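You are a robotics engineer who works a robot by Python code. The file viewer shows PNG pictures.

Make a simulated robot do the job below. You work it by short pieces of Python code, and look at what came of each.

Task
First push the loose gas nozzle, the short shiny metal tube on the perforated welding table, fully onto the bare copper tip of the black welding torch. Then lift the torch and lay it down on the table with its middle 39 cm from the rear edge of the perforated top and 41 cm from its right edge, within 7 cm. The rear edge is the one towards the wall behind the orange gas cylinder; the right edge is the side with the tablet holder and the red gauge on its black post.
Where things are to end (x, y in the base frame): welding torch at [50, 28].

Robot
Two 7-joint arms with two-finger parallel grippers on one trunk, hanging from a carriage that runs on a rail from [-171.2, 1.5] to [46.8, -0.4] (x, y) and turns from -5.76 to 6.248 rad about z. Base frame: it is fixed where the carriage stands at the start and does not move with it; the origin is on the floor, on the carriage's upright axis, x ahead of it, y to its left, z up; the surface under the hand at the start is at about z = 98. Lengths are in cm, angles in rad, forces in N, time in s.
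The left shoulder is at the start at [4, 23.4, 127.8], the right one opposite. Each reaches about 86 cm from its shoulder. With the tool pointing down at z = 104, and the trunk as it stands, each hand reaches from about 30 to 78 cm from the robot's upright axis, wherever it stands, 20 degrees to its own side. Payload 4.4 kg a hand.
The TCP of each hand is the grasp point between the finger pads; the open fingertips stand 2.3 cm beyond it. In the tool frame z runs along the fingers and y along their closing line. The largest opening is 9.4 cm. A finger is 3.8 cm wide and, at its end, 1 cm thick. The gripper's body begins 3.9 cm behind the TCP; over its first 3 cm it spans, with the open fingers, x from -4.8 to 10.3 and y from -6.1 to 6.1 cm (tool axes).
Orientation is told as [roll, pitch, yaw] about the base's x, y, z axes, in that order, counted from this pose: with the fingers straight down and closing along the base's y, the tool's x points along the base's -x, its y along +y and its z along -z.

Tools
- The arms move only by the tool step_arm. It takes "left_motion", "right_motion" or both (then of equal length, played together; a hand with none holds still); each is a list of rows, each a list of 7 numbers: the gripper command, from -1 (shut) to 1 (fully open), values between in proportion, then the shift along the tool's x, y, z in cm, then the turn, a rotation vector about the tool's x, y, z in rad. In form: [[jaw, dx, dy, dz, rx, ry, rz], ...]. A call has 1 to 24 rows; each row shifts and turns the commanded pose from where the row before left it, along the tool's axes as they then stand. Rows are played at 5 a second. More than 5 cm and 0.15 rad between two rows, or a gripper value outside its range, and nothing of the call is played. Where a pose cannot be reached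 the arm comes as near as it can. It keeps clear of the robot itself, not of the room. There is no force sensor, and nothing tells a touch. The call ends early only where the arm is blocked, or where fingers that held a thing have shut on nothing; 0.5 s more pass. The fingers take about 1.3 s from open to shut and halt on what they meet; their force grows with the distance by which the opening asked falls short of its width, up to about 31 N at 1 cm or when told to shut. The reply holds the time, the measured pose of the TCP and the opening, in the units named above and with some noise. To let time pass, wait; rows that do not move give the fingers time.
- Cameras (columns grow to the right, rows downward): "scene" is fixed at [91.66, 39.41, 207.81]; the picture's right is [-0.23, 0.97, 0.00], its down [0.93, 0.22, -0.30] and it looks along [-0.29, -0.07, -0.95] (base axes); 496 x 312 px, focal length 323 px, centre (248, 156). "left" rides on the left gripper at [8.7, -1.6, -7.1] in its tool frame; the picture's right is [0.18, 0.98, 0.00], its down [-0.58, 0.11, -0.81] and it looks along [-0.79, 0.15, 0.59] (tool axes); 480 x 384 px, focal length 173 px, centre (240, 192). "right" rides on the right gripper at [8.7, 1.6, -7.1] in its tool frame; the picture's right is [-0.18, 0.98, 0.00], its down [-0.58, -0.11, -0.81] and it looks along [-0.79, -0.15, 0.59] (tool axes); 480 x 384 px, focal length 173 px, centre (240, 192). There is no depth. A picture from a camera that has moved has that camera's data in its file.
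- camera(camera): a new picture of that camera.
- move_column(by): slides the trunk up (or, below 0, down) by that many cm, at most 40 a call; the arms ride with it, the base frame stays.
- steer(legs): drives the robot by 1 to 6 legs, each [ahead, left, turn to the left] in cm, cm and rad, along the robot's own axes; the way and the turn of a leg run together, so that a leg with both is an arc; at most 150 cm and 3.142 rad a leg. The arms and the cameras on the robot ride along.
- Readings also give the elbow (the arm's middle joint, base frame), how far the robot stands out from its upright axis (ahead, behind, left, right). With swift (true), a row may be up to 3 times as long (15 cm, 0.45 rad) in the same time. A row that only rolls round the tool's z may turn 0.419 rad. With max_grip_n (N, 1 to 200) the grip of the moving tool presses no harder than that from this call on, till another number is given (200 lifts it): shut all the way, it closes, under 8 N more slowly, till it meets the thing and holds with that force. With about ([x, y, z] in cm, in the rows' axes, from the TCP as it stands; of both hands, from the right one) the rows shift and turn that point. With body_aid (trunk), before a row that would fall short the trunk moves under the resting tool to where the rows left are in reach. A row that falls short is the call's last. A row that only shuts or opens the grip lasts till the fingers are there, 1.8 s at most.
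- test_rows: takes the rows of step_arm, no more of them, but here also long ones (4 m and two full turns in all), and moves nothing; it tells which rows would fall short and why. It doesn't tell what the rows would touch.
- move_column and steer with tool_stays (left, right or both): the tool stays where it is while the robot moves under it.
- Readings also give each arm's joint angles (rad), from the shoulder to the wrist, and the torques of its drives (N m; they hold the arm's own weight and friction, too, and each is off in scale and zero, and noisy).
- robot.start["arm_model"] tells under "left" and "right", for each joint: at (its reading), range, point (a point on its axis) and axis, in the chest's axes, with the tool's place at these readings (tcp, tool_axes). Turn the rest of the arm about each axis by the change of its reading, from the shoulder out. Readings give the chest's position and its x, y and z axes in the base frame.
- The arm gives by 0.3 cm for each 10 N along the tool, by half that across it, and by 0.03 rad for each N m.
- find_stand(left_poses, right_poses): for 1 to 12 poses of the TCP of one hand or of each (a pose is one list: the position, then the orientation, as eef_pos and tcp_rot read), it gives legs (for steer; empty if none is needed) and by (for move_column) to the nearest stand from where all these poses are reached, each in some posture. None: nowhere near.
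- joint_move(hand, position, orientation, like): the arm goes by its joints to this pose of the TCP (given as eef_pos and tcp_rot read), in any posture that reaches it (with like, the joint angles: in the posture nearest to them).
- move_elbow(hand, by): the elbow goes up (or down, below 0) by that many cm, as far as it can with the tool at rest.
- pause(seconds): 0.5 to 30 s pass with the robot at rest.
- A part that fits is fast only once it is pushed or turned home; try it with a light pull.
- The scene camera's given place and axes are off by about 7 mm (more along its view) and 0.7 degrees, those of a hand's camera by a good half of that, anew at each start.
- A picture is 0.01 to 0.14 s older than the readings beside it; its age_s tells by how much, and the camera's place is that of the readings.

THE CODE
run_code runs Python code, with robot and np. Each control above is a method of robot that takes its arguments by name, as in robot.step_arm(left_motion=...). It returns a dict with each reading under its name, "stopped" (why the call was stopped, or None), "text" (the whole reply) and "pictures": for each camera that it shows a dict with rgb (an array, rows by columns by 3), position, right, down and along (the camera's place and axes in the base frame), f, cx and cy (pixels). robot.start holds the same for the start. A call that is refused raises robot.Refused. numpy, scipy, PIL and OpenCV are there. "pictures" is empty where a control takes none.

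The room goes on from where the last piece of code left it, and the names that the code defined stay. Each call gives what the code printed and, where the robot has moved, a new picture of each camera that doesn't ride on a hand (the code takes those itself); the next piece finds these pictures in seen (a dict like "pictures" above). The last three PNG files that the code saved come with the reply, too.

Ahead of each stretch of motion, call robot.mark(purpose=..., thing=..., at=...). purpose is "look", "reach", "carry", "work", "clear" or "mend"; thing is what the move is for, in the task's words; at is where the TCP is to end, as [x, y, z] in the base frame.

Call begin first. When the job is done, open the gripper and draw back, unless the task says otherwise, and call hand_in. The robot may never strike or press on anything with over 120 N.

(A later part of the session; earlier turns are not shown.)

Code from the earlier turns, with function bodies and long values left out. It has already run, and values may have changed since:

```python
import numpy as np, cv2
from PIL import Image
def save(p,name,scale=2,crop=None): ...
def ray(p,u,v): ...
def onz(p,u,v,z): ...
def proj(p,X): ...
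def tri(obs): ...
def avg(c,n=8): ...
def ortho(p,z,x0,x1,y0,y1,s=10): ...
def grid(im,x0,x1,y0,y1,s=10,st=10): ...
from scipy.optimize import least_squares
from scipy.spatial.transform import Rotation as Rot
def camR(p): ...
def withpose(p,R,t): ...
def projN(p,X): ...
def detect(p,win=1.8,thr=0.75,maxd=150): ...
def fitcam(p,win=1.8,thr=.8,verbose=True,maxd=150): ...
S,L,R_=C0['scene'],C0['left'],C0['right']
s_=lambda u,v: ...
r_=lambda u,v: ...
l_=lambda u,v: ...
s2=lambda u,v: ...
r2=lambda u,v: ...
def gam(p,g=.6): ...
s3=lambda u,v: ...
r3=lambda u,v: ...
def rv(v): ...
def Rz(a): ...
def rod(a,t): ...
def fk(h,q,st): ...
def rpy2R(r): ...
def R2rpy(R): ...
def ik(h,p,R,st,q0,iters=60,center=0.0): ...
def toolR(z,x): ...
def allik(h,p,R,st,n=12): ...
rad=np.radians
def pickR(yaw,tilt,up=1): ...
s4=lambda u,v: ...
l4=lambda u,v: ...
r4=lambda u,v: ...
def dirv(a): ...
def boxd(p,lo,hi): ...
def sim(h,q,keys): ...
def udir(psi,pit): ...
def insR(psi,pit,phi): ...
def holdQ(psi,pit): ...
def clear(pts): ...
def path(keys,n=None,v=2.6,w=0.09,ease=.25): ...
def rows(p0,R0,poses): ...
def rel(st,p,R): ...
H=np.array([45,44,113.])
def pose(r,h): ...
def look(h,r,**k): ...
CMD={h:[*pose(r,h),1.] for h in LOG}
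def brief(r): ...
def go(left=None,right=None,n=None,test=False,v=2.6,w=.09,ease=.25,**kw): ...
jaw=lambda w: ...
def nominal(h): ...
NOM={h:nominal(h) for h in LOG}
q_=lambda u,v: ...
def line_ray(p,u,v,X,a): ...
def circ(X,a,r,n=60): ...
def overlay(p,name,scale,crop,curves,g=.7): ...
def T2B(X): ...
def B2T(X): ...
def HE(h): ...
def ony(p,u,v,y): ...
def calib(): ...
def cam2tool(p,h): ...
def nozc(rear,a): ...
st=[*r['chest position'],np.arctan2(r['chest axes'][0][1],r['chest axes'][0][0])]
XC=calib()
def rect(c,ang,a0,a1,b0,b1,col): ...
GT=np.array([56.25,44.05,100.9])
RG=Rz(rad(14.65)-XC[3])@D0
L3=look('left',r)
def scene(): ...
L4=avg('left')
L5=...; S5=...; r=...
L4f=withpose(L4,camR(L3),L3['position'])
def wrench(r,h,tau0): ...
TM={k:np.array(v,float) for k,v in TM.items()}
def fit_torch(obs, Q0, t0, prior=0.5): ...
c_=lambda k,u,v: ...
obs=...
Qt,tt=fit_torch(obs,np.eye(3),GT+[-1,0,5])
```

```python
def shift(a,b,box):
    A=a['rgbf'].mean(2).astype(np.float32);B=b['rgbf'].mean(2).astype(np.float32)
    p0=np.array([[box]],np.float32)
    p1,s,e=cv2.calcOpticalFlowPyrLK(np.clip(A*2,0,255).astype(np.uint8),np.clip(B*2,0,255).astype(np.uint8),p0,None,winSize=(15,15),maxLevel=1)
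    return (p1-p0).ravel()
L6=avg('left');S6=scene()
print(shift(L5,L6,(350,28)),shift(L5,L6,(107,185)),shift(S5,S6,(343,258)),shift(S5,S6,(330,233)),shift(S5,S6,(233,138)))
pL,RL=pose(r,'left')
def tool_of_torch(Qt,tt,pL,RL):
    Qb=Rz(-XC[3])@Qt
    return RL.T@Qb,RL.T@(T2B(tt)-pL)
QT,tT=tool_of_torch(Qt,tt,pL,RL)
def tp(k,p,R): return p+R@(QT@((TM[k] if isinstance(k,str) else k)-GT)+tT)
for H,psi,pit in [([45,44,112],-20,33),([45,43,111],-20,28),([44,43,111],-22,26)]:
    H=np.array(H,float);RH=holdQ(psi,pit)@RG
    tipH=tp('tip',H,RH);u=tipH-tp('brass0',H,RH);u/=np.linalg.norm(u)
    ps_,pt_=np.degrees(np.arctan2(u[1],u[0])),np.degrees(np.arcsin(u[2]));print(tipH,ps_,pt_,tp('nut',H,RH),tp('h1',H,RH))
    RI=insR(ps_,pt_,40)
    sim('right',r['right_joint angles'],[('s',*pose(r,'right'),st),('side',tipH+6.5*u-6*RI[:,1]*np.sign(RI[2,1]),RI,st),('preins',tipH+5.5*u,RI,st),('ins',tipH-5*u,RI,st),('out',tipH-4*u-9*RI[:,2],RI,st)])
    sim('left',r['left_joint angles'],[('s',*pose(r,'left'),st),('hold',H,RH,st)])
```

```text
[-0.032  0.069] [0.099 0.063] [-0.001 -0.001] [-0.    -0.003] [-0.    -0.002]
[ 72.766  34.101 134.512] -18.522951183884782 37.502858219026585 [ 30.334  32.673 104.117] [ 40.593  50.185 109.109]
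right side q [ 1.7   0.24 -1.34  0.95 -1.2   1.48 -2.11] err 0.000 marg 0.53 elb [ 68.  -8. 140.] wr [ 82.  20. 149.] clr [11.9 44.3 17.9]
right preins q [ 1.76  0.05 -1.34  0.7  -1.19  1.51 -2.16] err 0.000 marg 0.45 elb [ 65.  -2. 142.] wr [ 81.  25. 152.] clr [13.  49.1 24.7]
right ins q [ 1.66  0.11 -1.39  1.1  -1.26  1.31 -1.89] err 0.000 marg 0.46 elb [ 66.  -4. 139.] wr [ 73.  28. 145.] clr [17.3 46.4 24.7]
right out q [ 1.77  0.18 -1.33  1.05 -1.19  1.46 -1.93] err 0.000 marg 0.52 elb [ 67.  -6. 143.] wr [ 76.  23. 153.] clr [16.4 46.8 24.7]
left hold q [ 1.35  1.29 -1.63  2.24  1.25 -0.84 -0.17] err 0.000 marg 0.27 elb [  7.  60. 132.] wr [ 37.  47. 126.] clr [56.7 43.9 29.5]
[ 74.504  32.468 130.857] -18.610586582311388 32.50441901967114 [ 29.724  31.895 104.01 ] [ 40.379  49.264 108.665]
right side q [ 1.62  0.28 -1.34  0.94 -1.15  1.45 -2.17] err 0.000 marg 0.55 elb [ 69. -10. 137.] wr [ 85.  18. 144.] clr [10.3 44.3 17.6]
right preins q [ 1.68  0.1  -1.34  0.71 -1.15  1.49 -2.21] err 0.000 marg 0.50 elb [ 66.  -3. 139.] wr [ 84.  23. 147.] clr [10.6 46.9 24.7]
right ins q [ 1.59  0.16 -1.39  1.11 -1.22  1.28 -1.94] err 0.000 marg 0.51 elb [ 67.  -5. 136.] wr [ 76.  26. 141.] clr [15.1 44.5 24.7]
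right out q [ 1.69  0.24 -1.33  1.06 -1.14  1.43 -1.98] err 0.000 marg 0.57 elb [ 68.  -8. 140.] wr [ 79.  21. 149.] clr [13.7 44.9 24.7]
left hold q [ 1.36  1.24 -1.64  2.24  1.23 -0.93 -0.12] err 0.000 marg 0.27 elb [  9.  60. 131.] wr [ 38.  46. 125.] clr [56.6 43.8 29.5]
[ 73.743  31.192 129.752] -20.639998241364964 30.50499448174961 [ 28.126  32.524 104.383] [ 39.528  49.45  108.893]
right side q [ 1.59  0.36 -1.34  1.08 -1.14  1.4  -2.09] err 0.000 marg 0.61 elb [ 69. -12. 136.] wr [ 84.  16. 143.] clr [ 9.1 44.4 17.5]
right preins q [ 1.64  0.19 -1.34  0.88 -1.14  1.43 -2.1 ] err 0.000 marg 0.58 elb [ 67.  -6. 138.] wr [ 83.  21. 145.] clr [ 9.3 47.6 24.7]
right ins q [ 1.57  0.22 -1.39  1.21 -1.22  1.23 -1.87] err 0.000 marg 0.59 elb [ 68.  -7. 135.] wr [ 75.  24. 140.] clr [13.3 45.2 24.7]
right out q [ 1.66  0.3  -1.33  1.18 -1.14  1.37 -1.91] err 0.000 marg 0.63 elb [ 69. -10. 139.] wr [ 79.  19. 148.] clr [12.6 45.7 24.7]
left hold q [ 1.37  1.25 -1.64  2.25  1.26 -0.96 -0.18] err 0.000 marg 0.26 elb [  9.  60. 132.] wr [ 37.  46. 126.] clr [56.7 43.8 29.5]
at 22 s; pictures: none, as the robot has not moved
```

```python
H=np.array([44.5,43.5,111.]);RH=holdQ(-20,30)@RG
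tipH=tp('tip',H,RH);u=tipH-tp('brass0',H,RH);u/=np.linalg.norm(u)
ps_,pt_=np.degrees(np.arctan2(u[1],u[0])),np.degrees(np.arcsin(u[2]))
RI=insR(ps_,pt_,40);side=tipH+7*u-7*RI[:,1]*np.sign(RI[2,1]);print(tipH,side,RI)
for h in CMD: CMD[h][0],CMD[h][1]=pose(r,h)
robot.mark(purpose="carry",thing="gas nozzle, to the copper tip of the held welding torch",at=side.tolist())
r=go(left=[(H,RH,-1)],right=[(side,RI,-1)],n=24)
L7=look('left',r);S7=scene();R7=look('right',r,thr=.75)
print(shift(L5,L7,(350,28)),shift(L5,L7,(107,185)))
save(gam(L7,.7),'l.png',2);save(gam(R7,.7),'r.png',2);save(gam(S7,.8),'s.png',4,(120,0,400,270))
```

```text
[ 73.335  33.212 131.939] [ 79.51   25.479 132.196] [[-0.953 -0.101 -0.286]
 [-0.235  0.842  0.485]
 [ 0.192  0.53  -0.826]]
stopped: None t 27.3 chest [18.21, -0.36, 134.62]
left [44.35, 43.34, 111.08] [0.164, -0.499, -0.681] w 5.5 elb [7.68, 59.71, 131.29] 
   q [1.363, 1.278, -1.646, 2.253, 1.229, -0.885, -0.056] tau [18.82, 0.68, 16.52, 2.53, -2.0, 2.17, -1.75]
   err [-0.15 -0.16  0.08] [-0.042  0.016  0.079]
right [79.57, 25.39, 132.04] [0.569, 0.193, 0.237] w 2.36 elb [68.56, -10.22, 138.08] 
   q [1.644, 0.291, -1.349, 0.984, -1.169, 1.447, -2.14] tau [27.97, 0.66, 8.27, 1.34, 0.0, -0.41, 0.11]
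   err [ 0.06  -0.089 -0.156] [-0.001 -0.001 -0.005]
31 med res 0.13 dpos [ 0.033 -0.193  0.137] drot deg [-0.204  0.117  0.347]
56 med res 0.12 dpos [-0.223 -0.104  0.486] drot deg [-0.269  0.272  0.402]
[-14.295   8.804] [13.411  2.561]
at 27 s; pictures: scene, l.png, r.png, s.png
```

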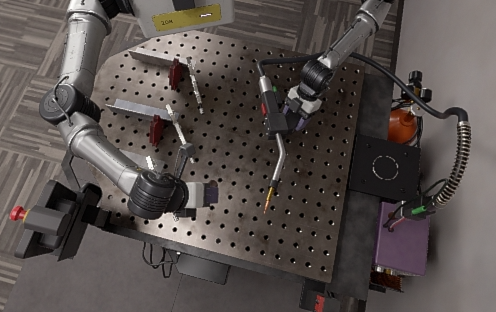

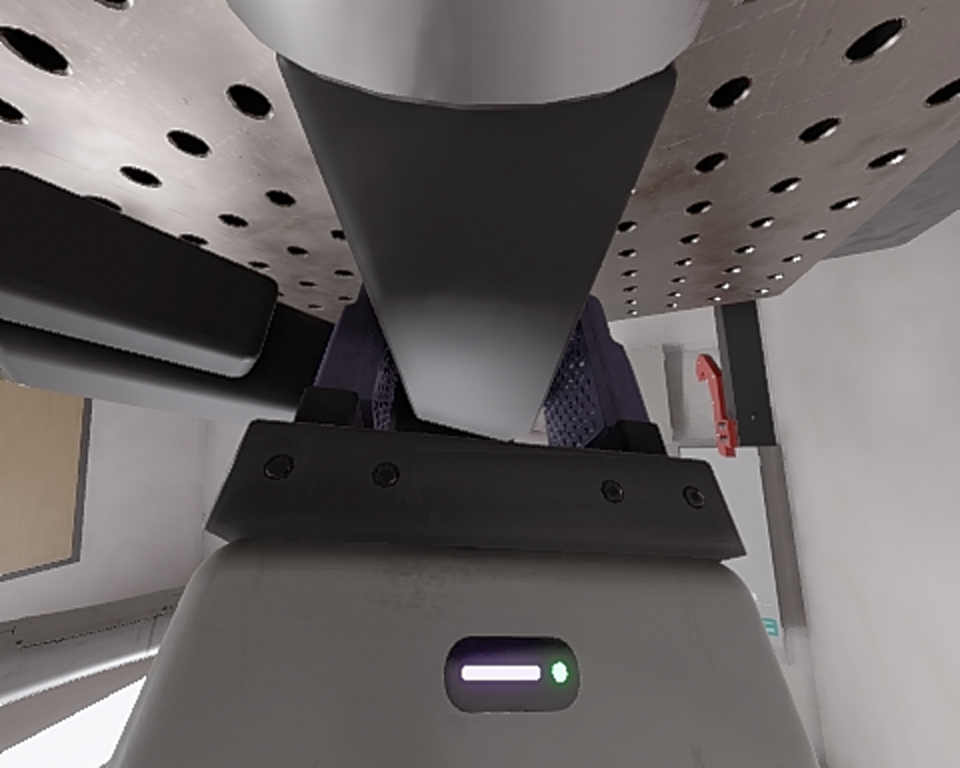

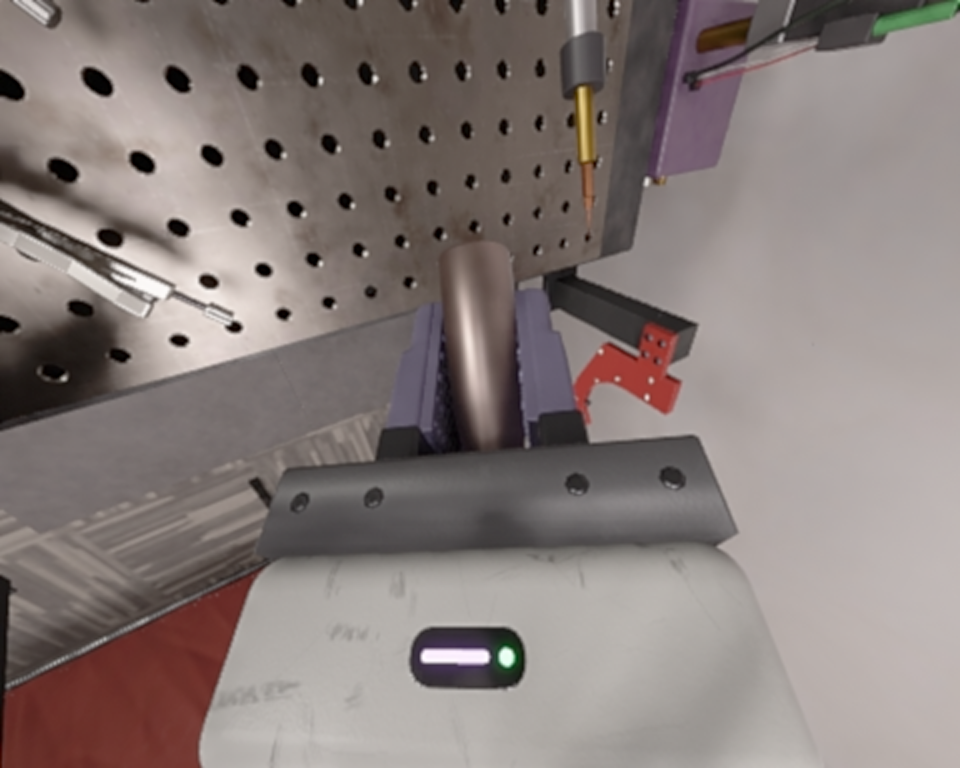

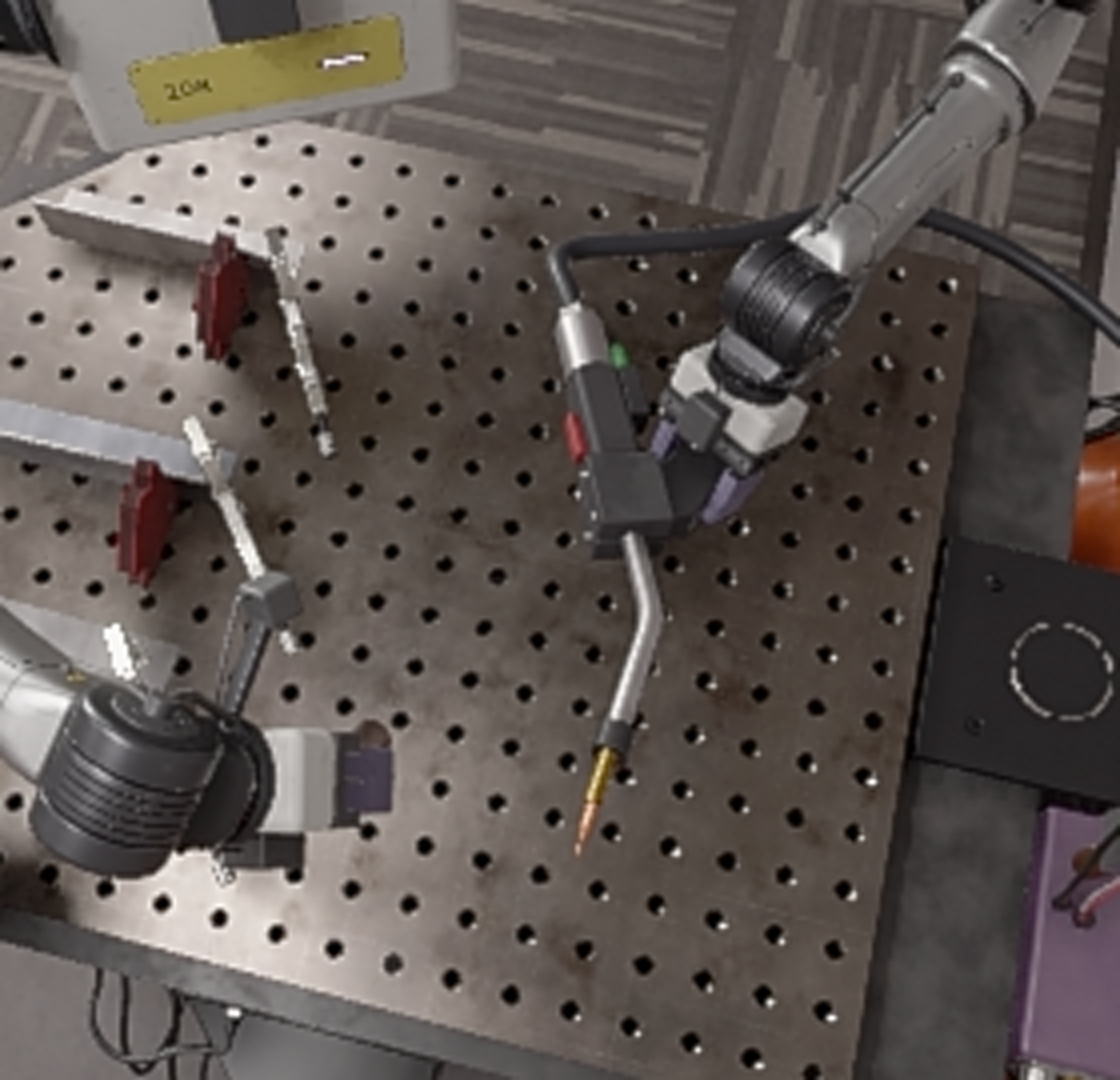

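```python
save(gam(S7,.7),'s.png',8,(245,50,335,220))
save(gam(R7,.7),'r.png',10,(260,0,325,130))
print(wrench(r,'left',np.array([9.5,-.6,10.4,1.65,0,0.5,.37])))
P_,T,pts,axs=fk('left',r['left_joint angles'],st);print(axs[4:],P_-pts[5])
```

```text
[  3.043  -7.203 -15.869  -0.158   1.415   2.086]
[[-0.849  0.5    0.173]
 [-0.521 -0.845 -0.118]
 [-0.47   0.169  0.866]] [  7.618  -2.741 -14.032]
at 27 s; pictures: s.png, r.png
```

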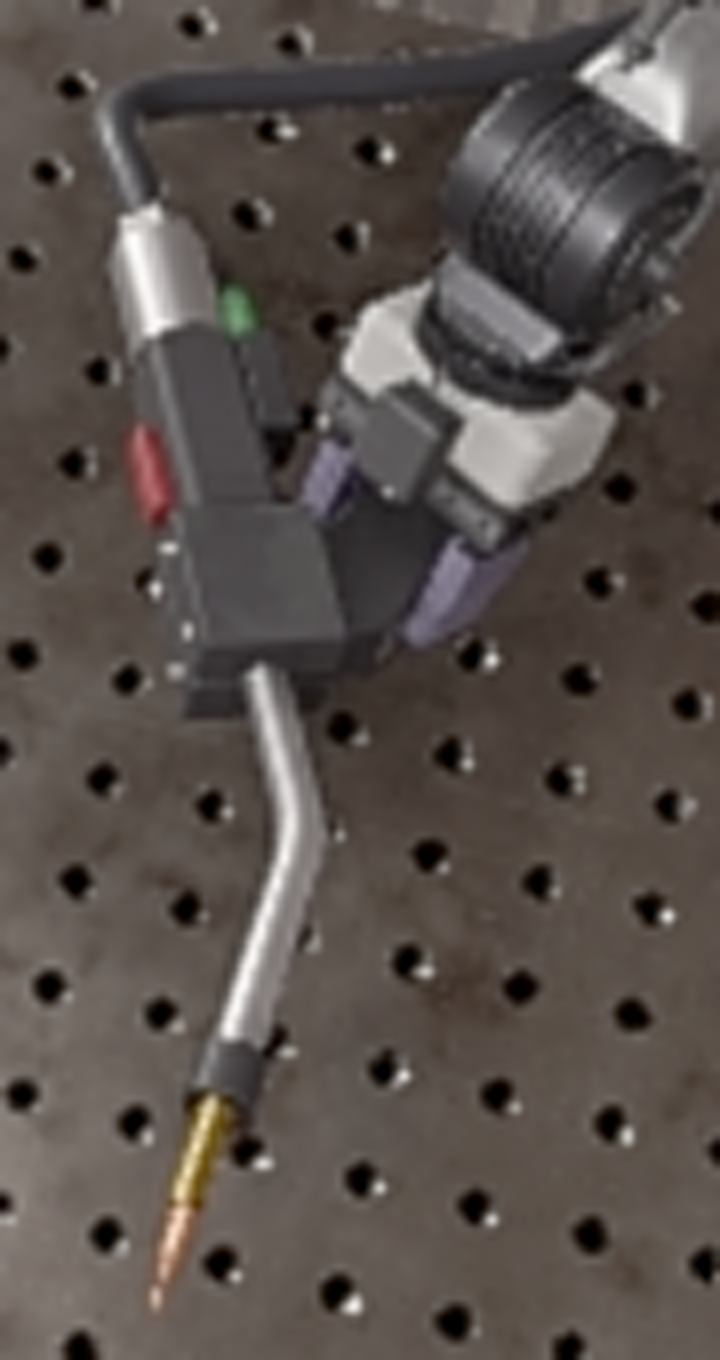

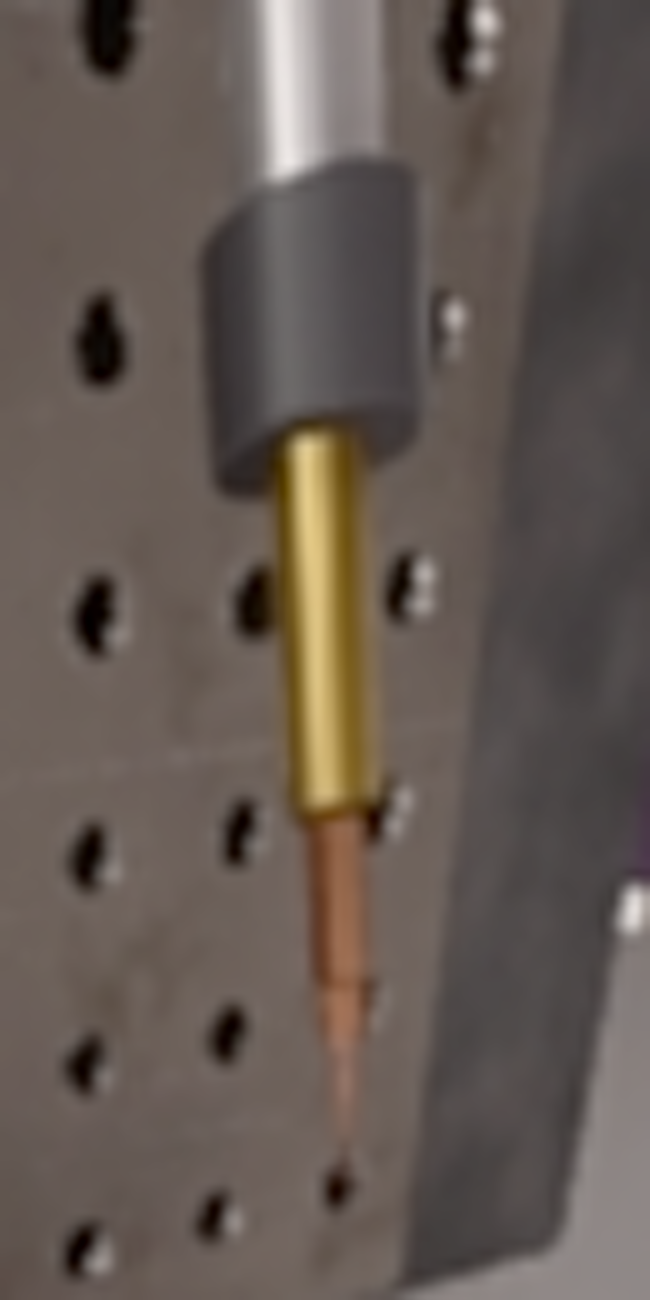

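```python
a_=lambda u,v:(S7,245+u/8,50+v/8); b_=lambda u,v:(R7,260+u/10,v/10)
print('tip',tri([a_(154,1312),b_(345,1150)]));print('cu0',tri([a_(184,1207),b_(337,805)]));print('brass0',tri([a_(218,1103),b_(321,448)]));print('collar',tri([a_(240,1047),b_(309,228)]))
c_=lambda k,u,v:(k,*a_(u,v),.4)
obs=[c_('A',303,503),c_('B',345,635),c_('C',205,645),c_('D',175,510),c_('tip',154,1312),c_('brass0',218,1103),c_('nut',142,212),
 ('tip',*b_(345,1150),.5),('brass0',*b_(321,448),.5),('h1',L7,677/2,72/2,3),('sp1',L7,235/2,377/2,3),('sp2',L7,278/2,285/2,3)]
Qt,tt=fit_torch(obs,holdQ(-5,25),H,prior=2)
W={k:Qt@(TM[k]-GT)+tt for k in TM};print(W)
u=W['tip']-W['brass0'];u/=np.linalg.norm(u);print(np.degrees(np.arctan2(u[1],u[0])),np.degrees(np.arcsin(u[2])))
print('stub end',Qt@(TM['nut']-8*dirv(62.5)-GT)+tt, onz(*a_(115,110),99),onz(*a_(115,110),102))
pL,RL=pose(r,'left');QT2,tT2=tool_of_torch(Qt,tt,pL,RL)
print('rot in tool',np.degrees(Rot.from_matrix(QT2@QT.T).as_rotvec()),tT,tT2)
save(gam(S7,.7),'s.png',5,(240,20,496,200))
```

```text
tip (array([ 79.23,  40.29, 121.41]), [array([-0.,  0.]), array([ 0. , -0.1])])
cu0 (array([ 75.23,  40.52, 120.3 ]), [array([ 0.2, -0.3]), array([-0.4,  0.9])])
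brass0 (array([ 71.32,  40.83, 119.19]), [array([-0.1,  0.2]), array([ 0.2, -0.7])])
collar (array([ 69.07,  41.15, 118.35]), [array([-0.2,  0.6]), array([ 0.6, -2.1])])
res [ 3.2 -0.9  1.6 -0.1  1.6 -1.8  0.6 -1.8 -0.2  1.7  0.1  0.8 -1.   4.9
  0.3  2.5 -2.  -2.  -1.  -0.5  0.8  0.7 -2.1  2.7 -0.2 -0.2 -0.2]
{'A': array([ 44.838,  39.242, 113.511]), 'B': array([ 50.907,  41.836, 115.066]), 'C': array([ 52.893,  36.613, 116.157]), 'D': array([ 46.833,  34.014, 114.5  ]), 'tip': array([ 79.409,  40.308, 121.445]), 'brass0': array([ 71.272,  40.887, 118.896]), 'nut': array([ 30.482,  28.936, 107.189]), 'body': array([ 37.146,  31.119, 111.111]), 'h1': array([ 37.752,  48.375, 109.667]), 'sp1': array([ 41.179,  35.904, 111.234]), 'sp2': array([ 39.836,  39.189, 109.547])}
-4.071208026258713 17.354862266348025
stub end [ 23.34   25.86  105.311] [19.344 25.491 99.   ] [ 21.35   25.856 102.   ]
rot in tool [ 3.298 16.458 -8.241] [-0.062 -0.254 -0.1  ] [ 0.519 -0.305  0.527]
at 27 s; pictures: s.png
```

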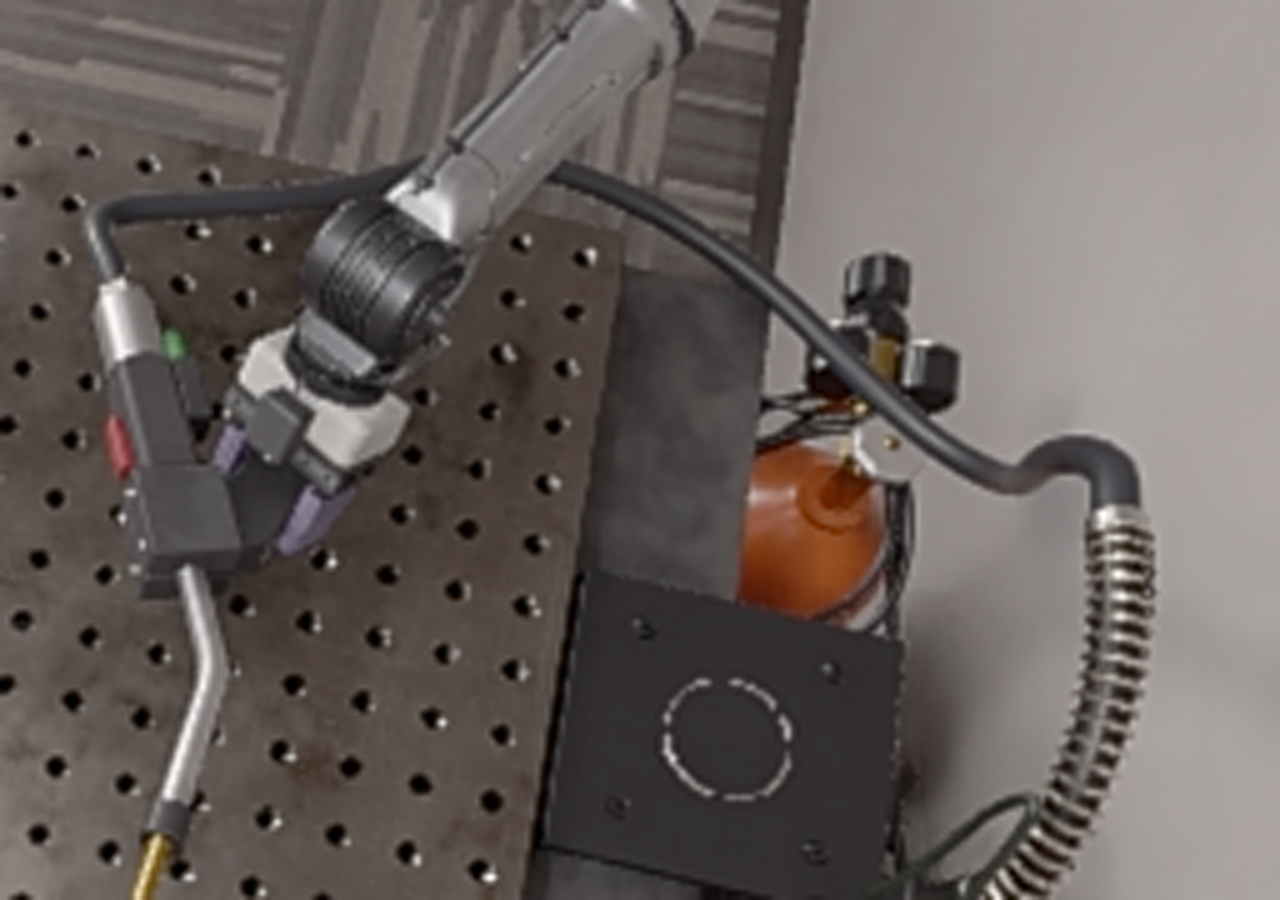

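```python
DATA=[('left',[0.033,1.669,0.435,1.967,1.861,-1.957,0.473],[6.51,14.98,9.14,-1.33,0.0,-0.02,0.36]),
('left',[0.016,1.48,0.403,2.053,1.688,-1.983,0.489],[6.44,14.94,9.24,-.26,.04,-.01,.36]),
('left',[1.482,0.801,-1.609,1.759,1.489,-1.482,0.752],[18.72,-1.21,10.94,1.26,0.04,0.0,0.35]),
('left',[1.3,0.724,-1.682,1.616,1.349,-1.297,0.714],[19.41,-0.21,10.15,1.85,0,0,0.37]),
('right',[1.997,-0.113,-1.316,0.759,-1.407,2.009,-2.176],[23.99,4.13,6.35,-0.9,-0.34,0.06,0.09]),
('right',[1.874,-0.027,-1.341,0.996,-1.424,1.915,-2.058],[24.86,3.1,7.77,-.8,-.33,.1,.08]),
('right',[1.6,0.335,-1.901,1.546,-2.159,1.361,-1.309],[24.68,0.22,8.79,-0.48,-0.78,0.2,0.14]),
('right',[1.443,0.279,-1.946,1.236,-2.228,1.148,-1.415],[26.6,.11,8.16,-.78,-.73,.11,.1]),
('right',[1.581,0.304,-1.89,1.326,-2.124,1.265,-1.471],[27.26,0.55,8.8,-0.98,-0.75,0.1,0.1]),
('right',[1.644,0.291,-1.349,0.984,-1.169,1.447,-2.14],[27.97,0.66,8.27,1.34,0.0,-0.41,0.11])]
def greg(h,q):
    P_,T,pts,axs=fk(h,q,[0,0,0,0]);cols=[]
    for c,n in [(pts[3],3),(pts[5],5),(P_,7),(P_+T@NOM[h][1],7),(pts[4],4),(pts[2],2)]:
        g=np.cross(axs,(c-pts)/100)[:,2]*9.81;g[n:]=0;cols.append(g)
    B=np.zeros((7,14));B[:,(0 if h=='left' else 7):][:,:7]=np.eye(7)
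    return np.c_[np.array(cols).T,B]
sg=np.array([.6,.5,.3,.3,.05,.05,.03])
A=np.vstack([greg(h,q)/sg[:,None] for h,q,t in DATA]+[np.diag(np.r_[[.3]*6,[1.5]*14])]);b=np.r_[np.concatenate([np.array(t)/sg for h,q,t in DATA]),np.zeros(20)]
GP=np.linalg.lstsq(A,b,rcond=None)[0];print(GP)
for h,q,t in DATA: print(h,(greg(h,q)@GP-t).round(2))
def load(r,h): return wrench(r,h,greg(h,r[h+'_joint angles'])@GP)
print(load(r,'left'),load(r,'right'))
r5={'chest position':r['chest position'],'chest axes':r['chest axes'],'left_joint angles':[1.36,0.775,-1.641,1.712,1.388,-1.382,0.742],'left_joint torques':[27.72,-1.4,17.56,3.08,0.76,0.94,0.59]}
print(load(r5,'left'))
for tipH,ps_,pt_,phi,st2 in [([77,35,118],-2,12,45,[13,-.2,134.7,rad(78)]),([75,35,118],-2,12,50,[14,-.2,134.7,rad(62)]),([77,33,118],-5,12,50,[14,-.2,134.7,rad(65)])]:
    tipH=np.array(tipH,float);u=udir(ps_,pt_);RI=insR(ps_,pt_,phi)
    sim('right',r['right_joint angles'],[('s',*pose(r,'right'),st),('st2',*pose(r,'right'),st2),('preins',tipH+5.5*u,RI,st2),('ins',tipH-5*u,RI,st2),('out',tipH-4*u-9*RI[:,2],RI,st2)])
    Hn=tipH-37*u;Rn=holdQ(ps_,pt_+12)@RG
    sim('left',r['left_joint angles'],[('s',*pose(r,'left'),st),('hold',Hn,Rn,st),('st2',Hn,Rn,st2)])
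```

```text
[ 2.801  2.337  0.549 -0.023 -0.665  1.559 -1.498 -1.687  0.733  0.453
  0.034 -0.021  0.36   1.428  0.345 -0.14   0.147 -0.306  0.035  0.106]
left [ 0.52  0.29  0.14 -0.19  0.02  0.01 -0.  ]
left [ 0.64  0.39  0.01  0.08 -0.02  0.01 -0.  ]
left [ 0.18  0.13 -0.29 -0.19 -0.02 -0.01  0.01]
left [-0.13  0.14 -0.01  0.22  0.02 -0.01 -0.01]
right [ 0.21  0.19 -0.36  0.08  0.02 -0.03  0.02]
right [-0.09 -0.15 -0.21  0.03  0.01 -0.07  0.03]
right [ 0.19  0.18  0.47 -0.04 -0.   -0.03 -0.04]
right [-0.38  0.03  0.07  0.32 -0.03  0.    0.  ]
right [-0.88 -0.19  0.08  0.05 -0.04 -0.01  0.  ]
right [-0.2  -0.25 -0.02 -0.47  0.05  0.15 -0.01]
[ -2.394  -7.078 -15.531  -0.076   0.73    2.253] [ 3.42   2.704  0.742 -0.516  0.502  0.491]
[ -1.755   1.451 -17.92    0.85    0.226  -0.233]
right st2 q [ 1.6   1.72 -1.29  1.66 -1.13  1.45 -1.98] err 0.000 marg 0.56 elb [ 73. -12. 135.] wr [ 84.  18. 145.] clr [ 6.5 50.4 24.7]
right preins q [ 1.39  1.35 -1.53  1.02 -0.56  1.49 -2.69] err 0.000 marg 0.32 elb [ 74.   2. 133.] wr [ 94.  28. 128.] clr [ 7.4 32.5 20.5]
right ins q [ 1.34  1.47 -1.56  1.49 -0.57  1.16 -2.55] err 0.000 marg 0.33 elb [ 74.  -2. 133.] wr [ 83.  28. 126.] clr [ 9.8 32.5 19. ]
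right out q [ 1.42  1.51 -1.5   1.29 -0.58  1.43 -2.57] err 0.000 marg 0.43 elb [ 74.  -4. 134.] wr [ 91.  24. 131.] clr [ 8.6 33.8 19.2]
left hold q [ 1.31  1.16 -1.66  2.5   0.9  -1.2   0.56] err 0.000 marg 0.02 elb [ 12.  60. 130.] wr [ 34.  36. 125.] clr [64.1 60.3 27.1]
left st2 q [ 1.38 -0.02 -1.64  1.64  1.25 -1.12 -0.07] err 0.000 marg 0.07 elb [  2.  44. 127.] wr [ 34.  36. 125.] clr [64.1 65.1 27.1]
right st2 q [ 1.6   1.28 -1.31  1.53 -1.17  1.42 -1.96] err 0.000 marg 0.57 elb [ 74. -12. 136.] wr [ 84.  18. 145.] clr [ 6.9 50.4 24.7]
right preins q [ 1.31  0.92 -1.26  0.9  -0.74  1.52 -2.65] err 0.000 marg 0.35 elb [ 73.   1. 129.] wr [ 92.  27. 128.] clr [ 6.9 33.  18.4]
right ins q [ 1.21  1.04 -1.28  1.39 -0.76  1.19 -2.47] err 0.000 marg 0.37 elb [ 73.  -4. 128.] wr [ 82.  28. 126.] clr [10.3 33.1 16.5]
right out q [ 1.29  1.09 -1.24  1.22 -0.72  1.42 -2.53] err 0.000 marg 0.47 elb [ 74.  -6. 130.] wr [ 89.  23. 131.] clr [ 8.3 34.9 16.8]
left hold q [ 1.18  1.21 -1.54  2.51  0.91 -1.21  0.51] err 0.033 marg 0.00 elb [ 10.  60. 129.] wr [ 33.  37. 125.] clr [65.4 60.5 27.5]
left st2 q [ 1.31  0.36 -1.56  1.97  1.11 -1.22  0.14] err 0.000 marg 0.00 elb [  2.  50. 125.] wr [ 32.  36. 125.] clr [65.7 66.9 27.1]
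right st2 q [ 1.6   1.36 -1.3   1.57 -1.16  1.42 -1.95] err 0.000 marg 0.57 elb [ 74. -12. 136.] wr [ 84.  18. 145.] clr [ 6.7 50.4 24.7]
right preins q [ 1.29  1.07 -1.3   0.98 -0.68  1.47 -2.65] err 0.000 marg 0.35 elb [ 74.  -2. 130.] wr [ 93.  24. 128.] clr [ 6.4 35.7 18.5]
right ins q [ 1.21  1.18 -1.32  1.44 -0.69  1.14 -2.5 ] err 0.000 marg 0.36 elb [ 74.  -6. 129.] wr [ 83.  25. 126.] clr [ 8.8 35.6 16.8]
right out q [ 1.28  1.24 -1.28  1.27 -0.66  1.38 -2.55] err 0.000 marg 0.45 elb [ 74.  -8. 131.] wr [ 90.  21. 131.] clr [ 6.6 36.5 17.1]
left hold q [ 1.31  1.16 -1.66  2.49  0.92 -1.17  0.5 ] err 0.000 marg 0.02 elb [ 12.  60. 130.] wr [ 34.  37. 125.] clr [64.2 60.3 27.3]
left st2 q [ 1.39  0.25 -1.64  1.85  1.2  -1.12  0.06] err 0.000 marg 0.06 elb [  4.  49. 128.] wr [ 34.  37. 125.] clr [64.2 64.9 27.3]
at 27 s; pictures: none, as the robot has not moved
```

```python
QTe=rv([0,rad(16),0])@QT
H=np.array([43.3,39.3,110.5]);RH=holdQ(4,14)@QTe.T
print(R2rpy(RH),np.degrees(Rot.from_matrix(RH@CMD['left'][1].T).as_rotvec()))
sim('left',r['left_joint angles'],[('s',*pose(r,'left'),st),('hold',H,RH,st)])
robot.mark(purpose="mend",thing="welding torch, twisted in the grip by its cable",at=H.tolist())
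r=go(left=[(H,RH,-1)],n=10)
print(load(r,'left'))
L8=look('left',r);S8=scene();R8=look('right',r,thr=.75)
save(gam(L8,.7),'l.png',2);save(gam(R8,.7),'r.png',2);save(gam(S8,.8),'s.png',4,(180,0,496,270))
```

```text
[ 0.091 -0.423 -0.363] [-3.396  6.291 21.022]
left hold q [ 1.33  1.19 -1.64  2.38  1.02 -1.09  0.49] err 0.000 marg 0.14 elb [ 11.  60. 130.] wr [ 37.  40. 125.] clr [64.9 60.1 29.5]
stopped: None t 29.8 chest [18.23, -0.32, 134.62]
left [43.22, 39.15, 110.64] [0.082, -0.457, -0.339] w 5.0 elb [10.34, 59.83, 129.99] 
   q [1.307, 1.203, -1.62, 2.386, 1.002, -1.065, 0.511] tau [17.0, 1.14, 15.01, 4.09, -0.6, 1.52, 0.08]
   err [-0.08 -0.15  0.14] [-0.019 -0.029  0.02 ]
right [79.59, 25.43, 132.06] [0.569, 0.193, 0.237] w 2.36 elb [68.56, -10.22, 138.08] 
   q [1.644, 0.291, -1.349, 0.984, -1.169, 1.447, -2.138] tau [28.02, 0.49, 8.33, 0.97, 0.01, -0.38, 0.08]
   err [ 0.08  -0.049 -0.136] [-0.001 -0.001 -0.005]
[ -1.296  -3.148 -19.116   0.771  -0.458   0.725]
17 med res 0.09 dpos [ 0.104 -0.212  0.113] drot deg [-0.328 -0.047  0.182]
56 med res 0.11 dpos [-0.161 -0.117  0.499] drot deg [-0.24   0.347  0.399]
at 30 s; pictures: scene, l.png, r.png, s.png
```

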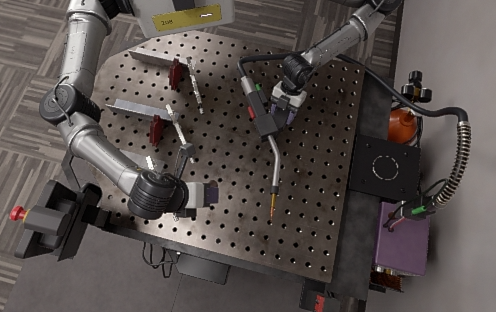

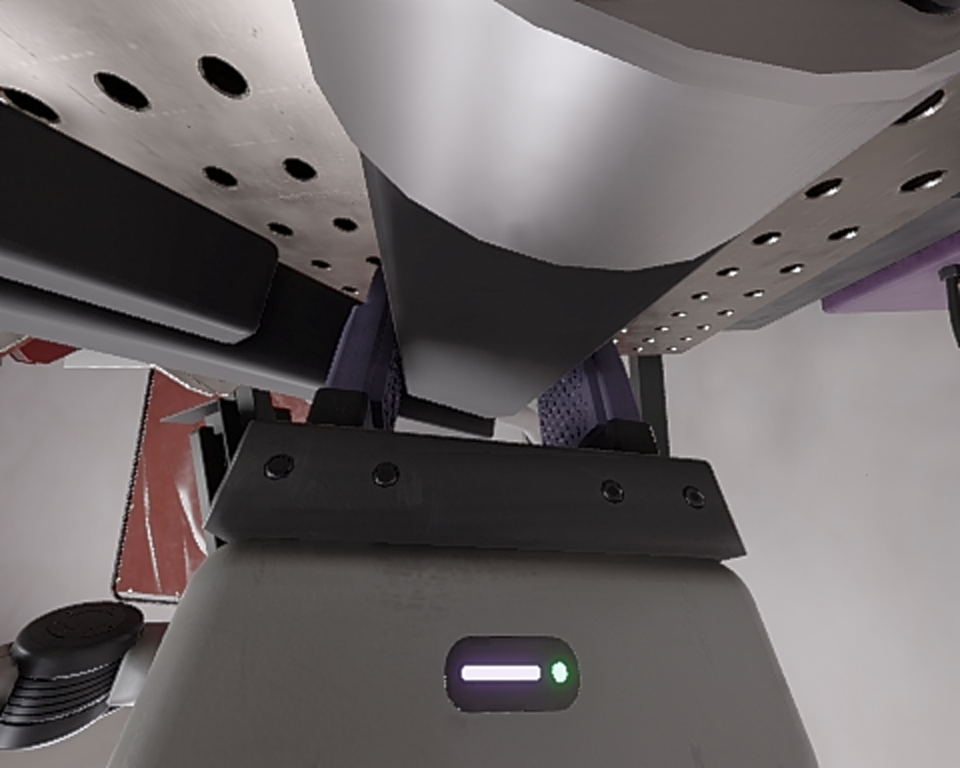

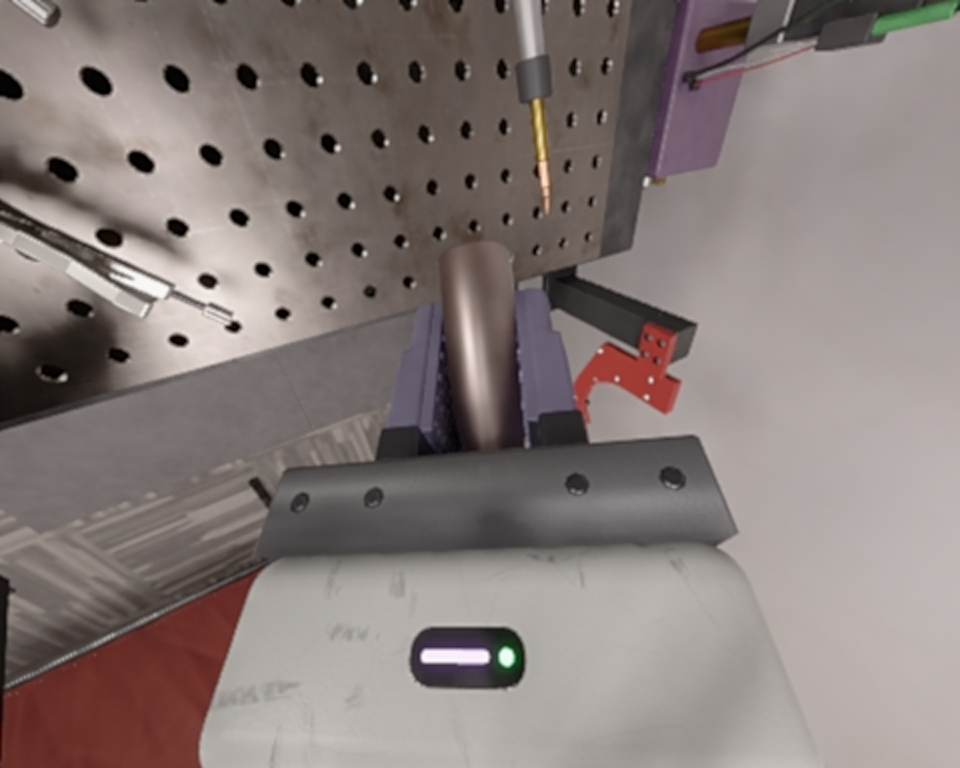

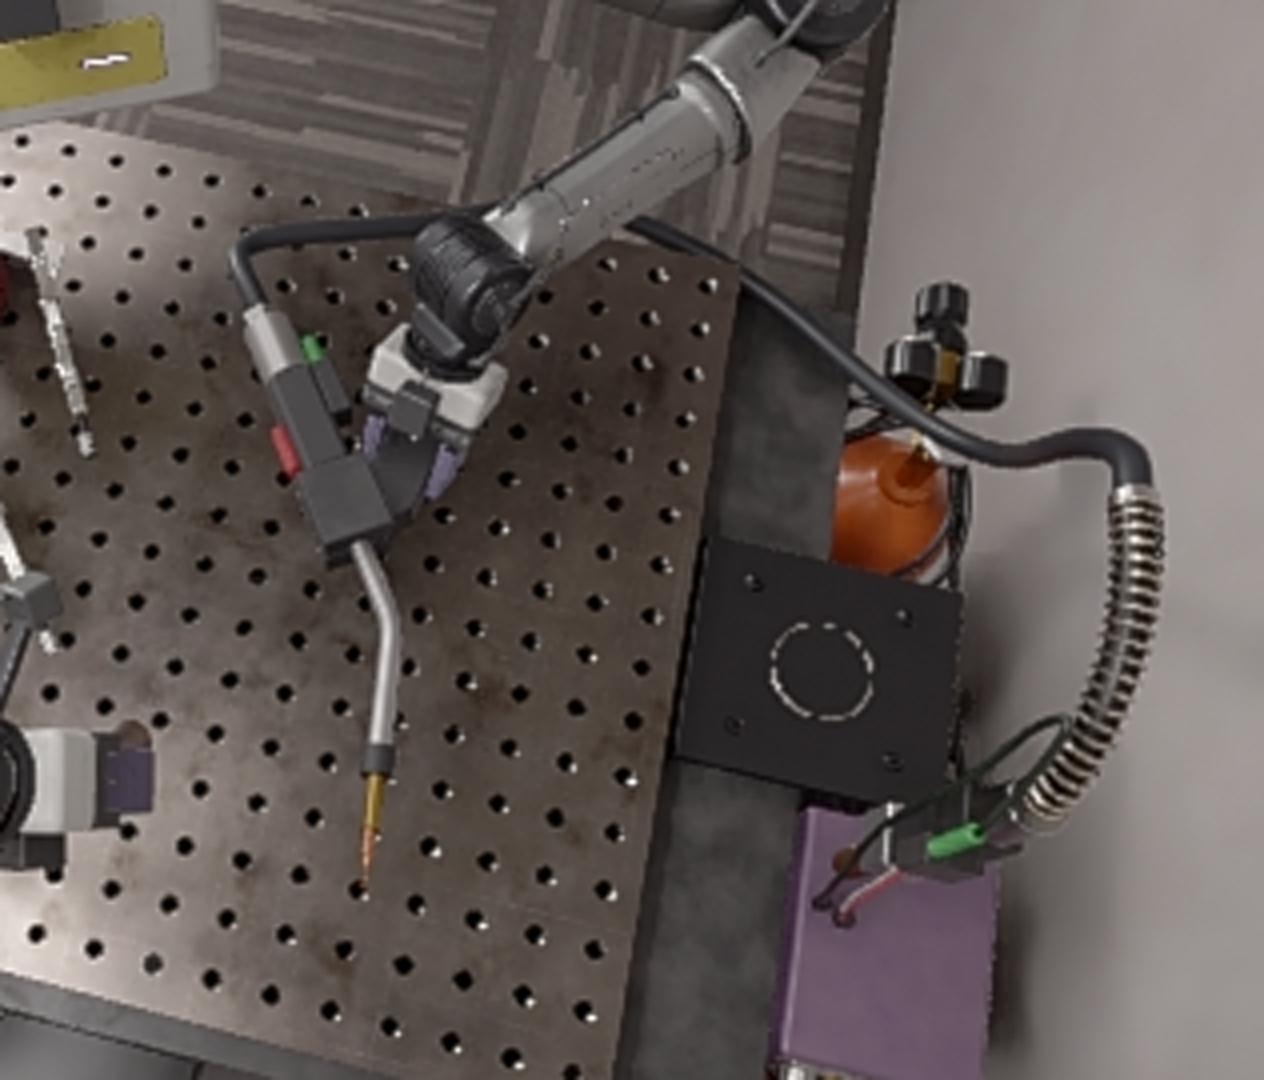

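```python
save(gam(S8,.7),'s.png',8,(230,50,320,230))
save(gam(R8,.7),'r.png',10,(240,0,300,130))
a_=lambda u,v:(S8,180+u/4,v/4)
c_=lambda k,u,v:(k,*a_(u,v),.5)
obs=[c_('A',357,452),c_('B',394,515),c_('C',325,540),c_('D',296,472),c_('tip',366,892),c_('brass0',377,772),c_('nut',254,310),
 ('brass0',R8,536.5/2,97/2,.5),('sp1',L8,237/2,343/2,2),('sp2',L8,277/2,247/2,2)]
print(tri([a_(377,772),(R8,536.5/2,97/2)]),tri([a_(371,828),(R8,543/2,161/2)]))
Qt,tt=fit_torch(obs,holdQ(5,10),H,prior=2)
def report(Qt,tt,r):
    W={k:Qt@(TM[k]-GT)+tt for k in TM};print(W)
    u=W['tip']-W['brass0'];u/=np.linalg.norm(u);print('psi,pitch',np.degrees(np.arctan2(u[1],u[0])),np.degrees(np.arcsin(u[2])))
    print('stub end',Qt@(TM['nut']-8*dirv(62.5)-GT)+tt)
    pL,RL=pose(r,'left');QT2,tT2=tool_of_torch(Qt,tt,pL,RL)
    print('rot in tool',np.degrees(Rot.from_matrix(QT2@QT.T).as_rotvec()),tT,tT2)
    return QT2,tT2
QT2,tT2=report(Qt,tt,r)
for k,X in dict(front_top=GT+1.9*dirv(14.6)+[0,0,1.55],front_bot=GT+1.9*dirv(14.6)+[0,0,-2.2],flange_top=np.array([47.3,41.8,103.1])).items(): print(k,QT@(X-GT)+tT,QT2@(X-GT)+tT2)
```

```text
(array([ 71.23,  41.9 , 112.84]), [array([-0.1,  0.3]), array([ 0.2, -0.7])]) (array([ 75.46,  42.37, 113.25]), [array([-0.1,  0.2]), array([ 0.2, -0.4])])
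res [ 3.4  0.4  0.1  3.1  1.4  0.2  1.4 -0.4 -0.5 -2.9 -0.6  1.1 -0.9  2.4
 -0.1  0.1 -1.5 -1.9 -1.8  2.7 -0.1 -0.2 -0.7]
{'A': array([ 45.179,  35.1  , 111.616]), 'B': array([ 50.806,  38.819, 112.323]), 'C': array([ 53.916,  34.075, 112.81 ]), 'D': array([ 48.282,  30.356, 112.001]), 'tip': array([ 79.723,  42.865, 114.011]), 'brass0': array([ 71.319,  41.864, 112.819]), 'nut': array([ 32.237,  22.273, 107.12 ]), 'body': array([ 38.91 ,  25.659, 110.045]), 'h1': array([ 35.927,  42.716, 109.429]), 'sp1': array([ 41.908,  31.148, 109.777]), 'sp2': array([ 39.695,  34.133, 108.499])}
psi,pitch 6.789470815655378 8.020406583162318
stub end [ 25.612  17.876 106.241]
rot in tool [ 3.316 22.746 -1.419] [-0.062 -0.254 -0.1  ] [ 0.81  -0.319  1.62 ]
front_top [-1.831 -0.217 -1.798] [-1.474 -0.156  0.744]
front_bot [-2.132 -0.17   1.94 ] [-0.308 -0.334  4.304]
flange_top [ 9.311 -0.476 -1.55 ] [ 8.884 -0.571 -3.355]
at 30 s; pictures: s.png, r.png
```

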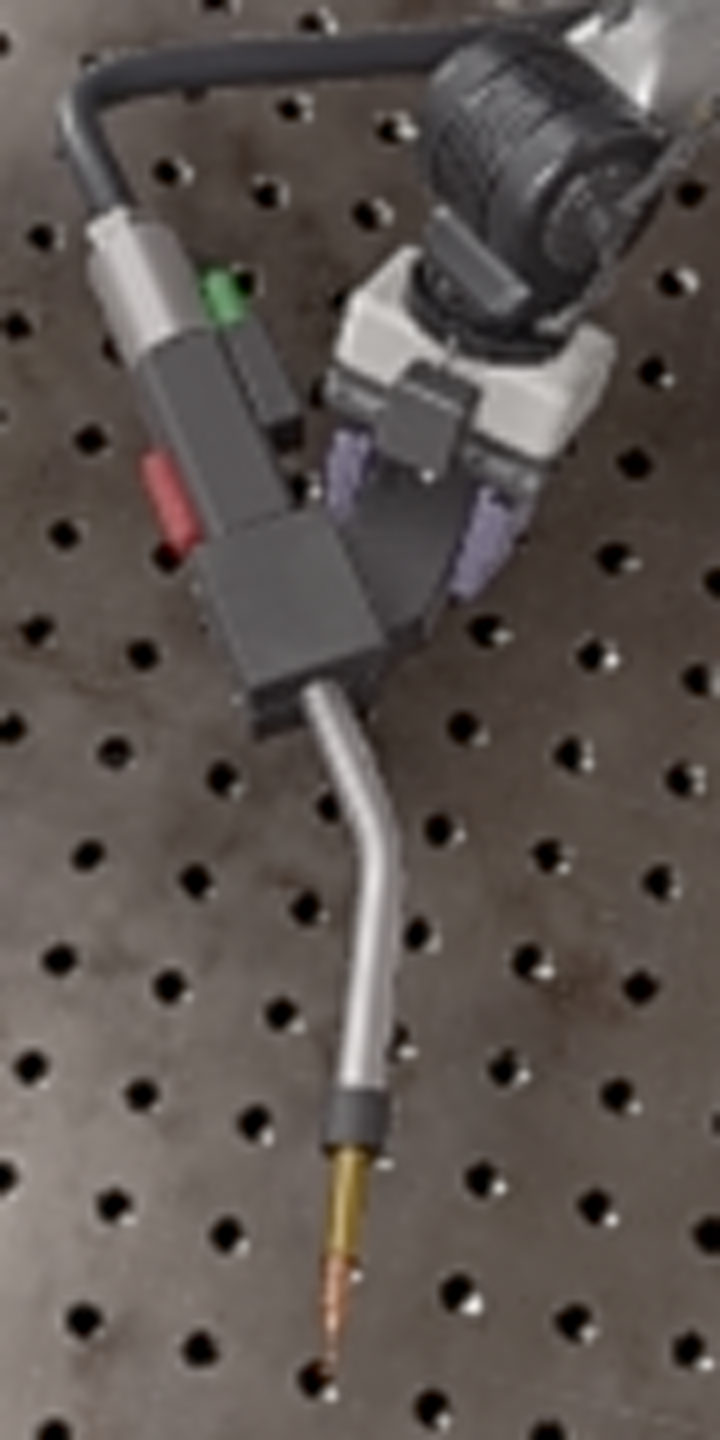

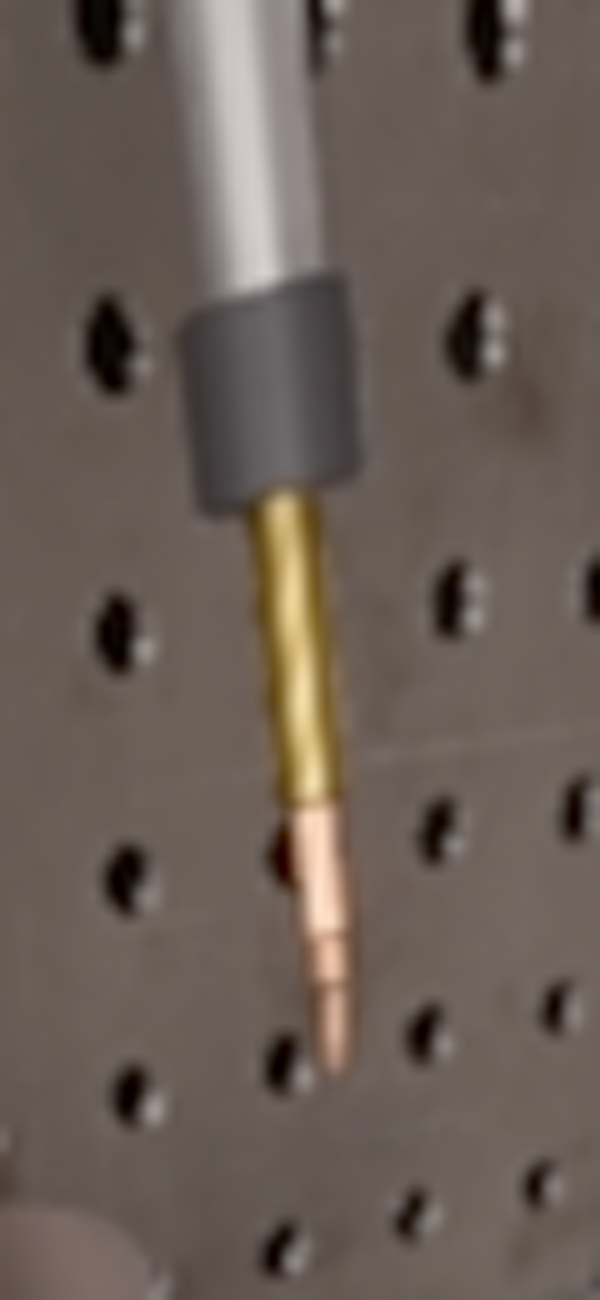

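```python
Gn=np.array([43.9,42.6,100.69])
Ra=holdQ(11,2)@QT2.T;pa=Gn+[0,0,.4]-Ra@tT2
Rb=holdQ(11,-3)@QT2.T;pb=pa+[0,0,-1.0]
robot.mark(purpose="mend",thing="welding torch, slipping in the grip",at=pb.tolist())
r=go(left=[(pa,Ra,-1),(pb,Rb,-1)],n=9,w=.05,ease=.3)
print(load(r,'left'))
L9=look('left',r);S9=scene();R9=look('right',r,thr=.75)
save(gam(L9,.7),'l.png',2);save(gam(R9,.7),'r.png',2);save(gam(S9,.8),'s.png',4,(180,0,496,270))
```

```text
stopped: None t 32.3 chest [18.32, -0.31, 134.61]
left [44.04, 42.68, 102.23] [0.017, -0.299, -0.212] w 5.0 elb [12.7, 59.5, 127.93] 
   q [1.239, 1.121, -1.717, 2.157, 1.033, -1.028, 0.492] tau [16.64, 1.92, 12.31, 4.18, 0.05, 0.36, -0.09]
   err [-0.109 -0.075  0.324] [-0.016 -0.027  0.023]
right [79.67, 25.55, 132.05] [0.569, 0.193, 0.237] w 2.36 elb [68.56, -10.22, 138.08] 
   q [1.646, 0.291, -1.349, 0.983, -1.169, 1.449, -2.138] tau [28.46, 0.26, 8.36, 0.92, 0.0, -0.38, 0.08]
   err [ 0.16   0.071 -0.146] [-0.001 -0.001 -0.005]
[ -1.335  -2.842 -11.507   0.634  -0.889   0.705]
14 med res 0.07 dpos [ 0.06  -0.186  0.184] drot deg [-0.299  0.276  0.57 ]
58 med res 0.1 dpos [-0.254 -0.214  0.587] drot deg [-0.197  0.273  0.271]
at 32 s; pictures: scene, l.png, r.png, s.png
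```

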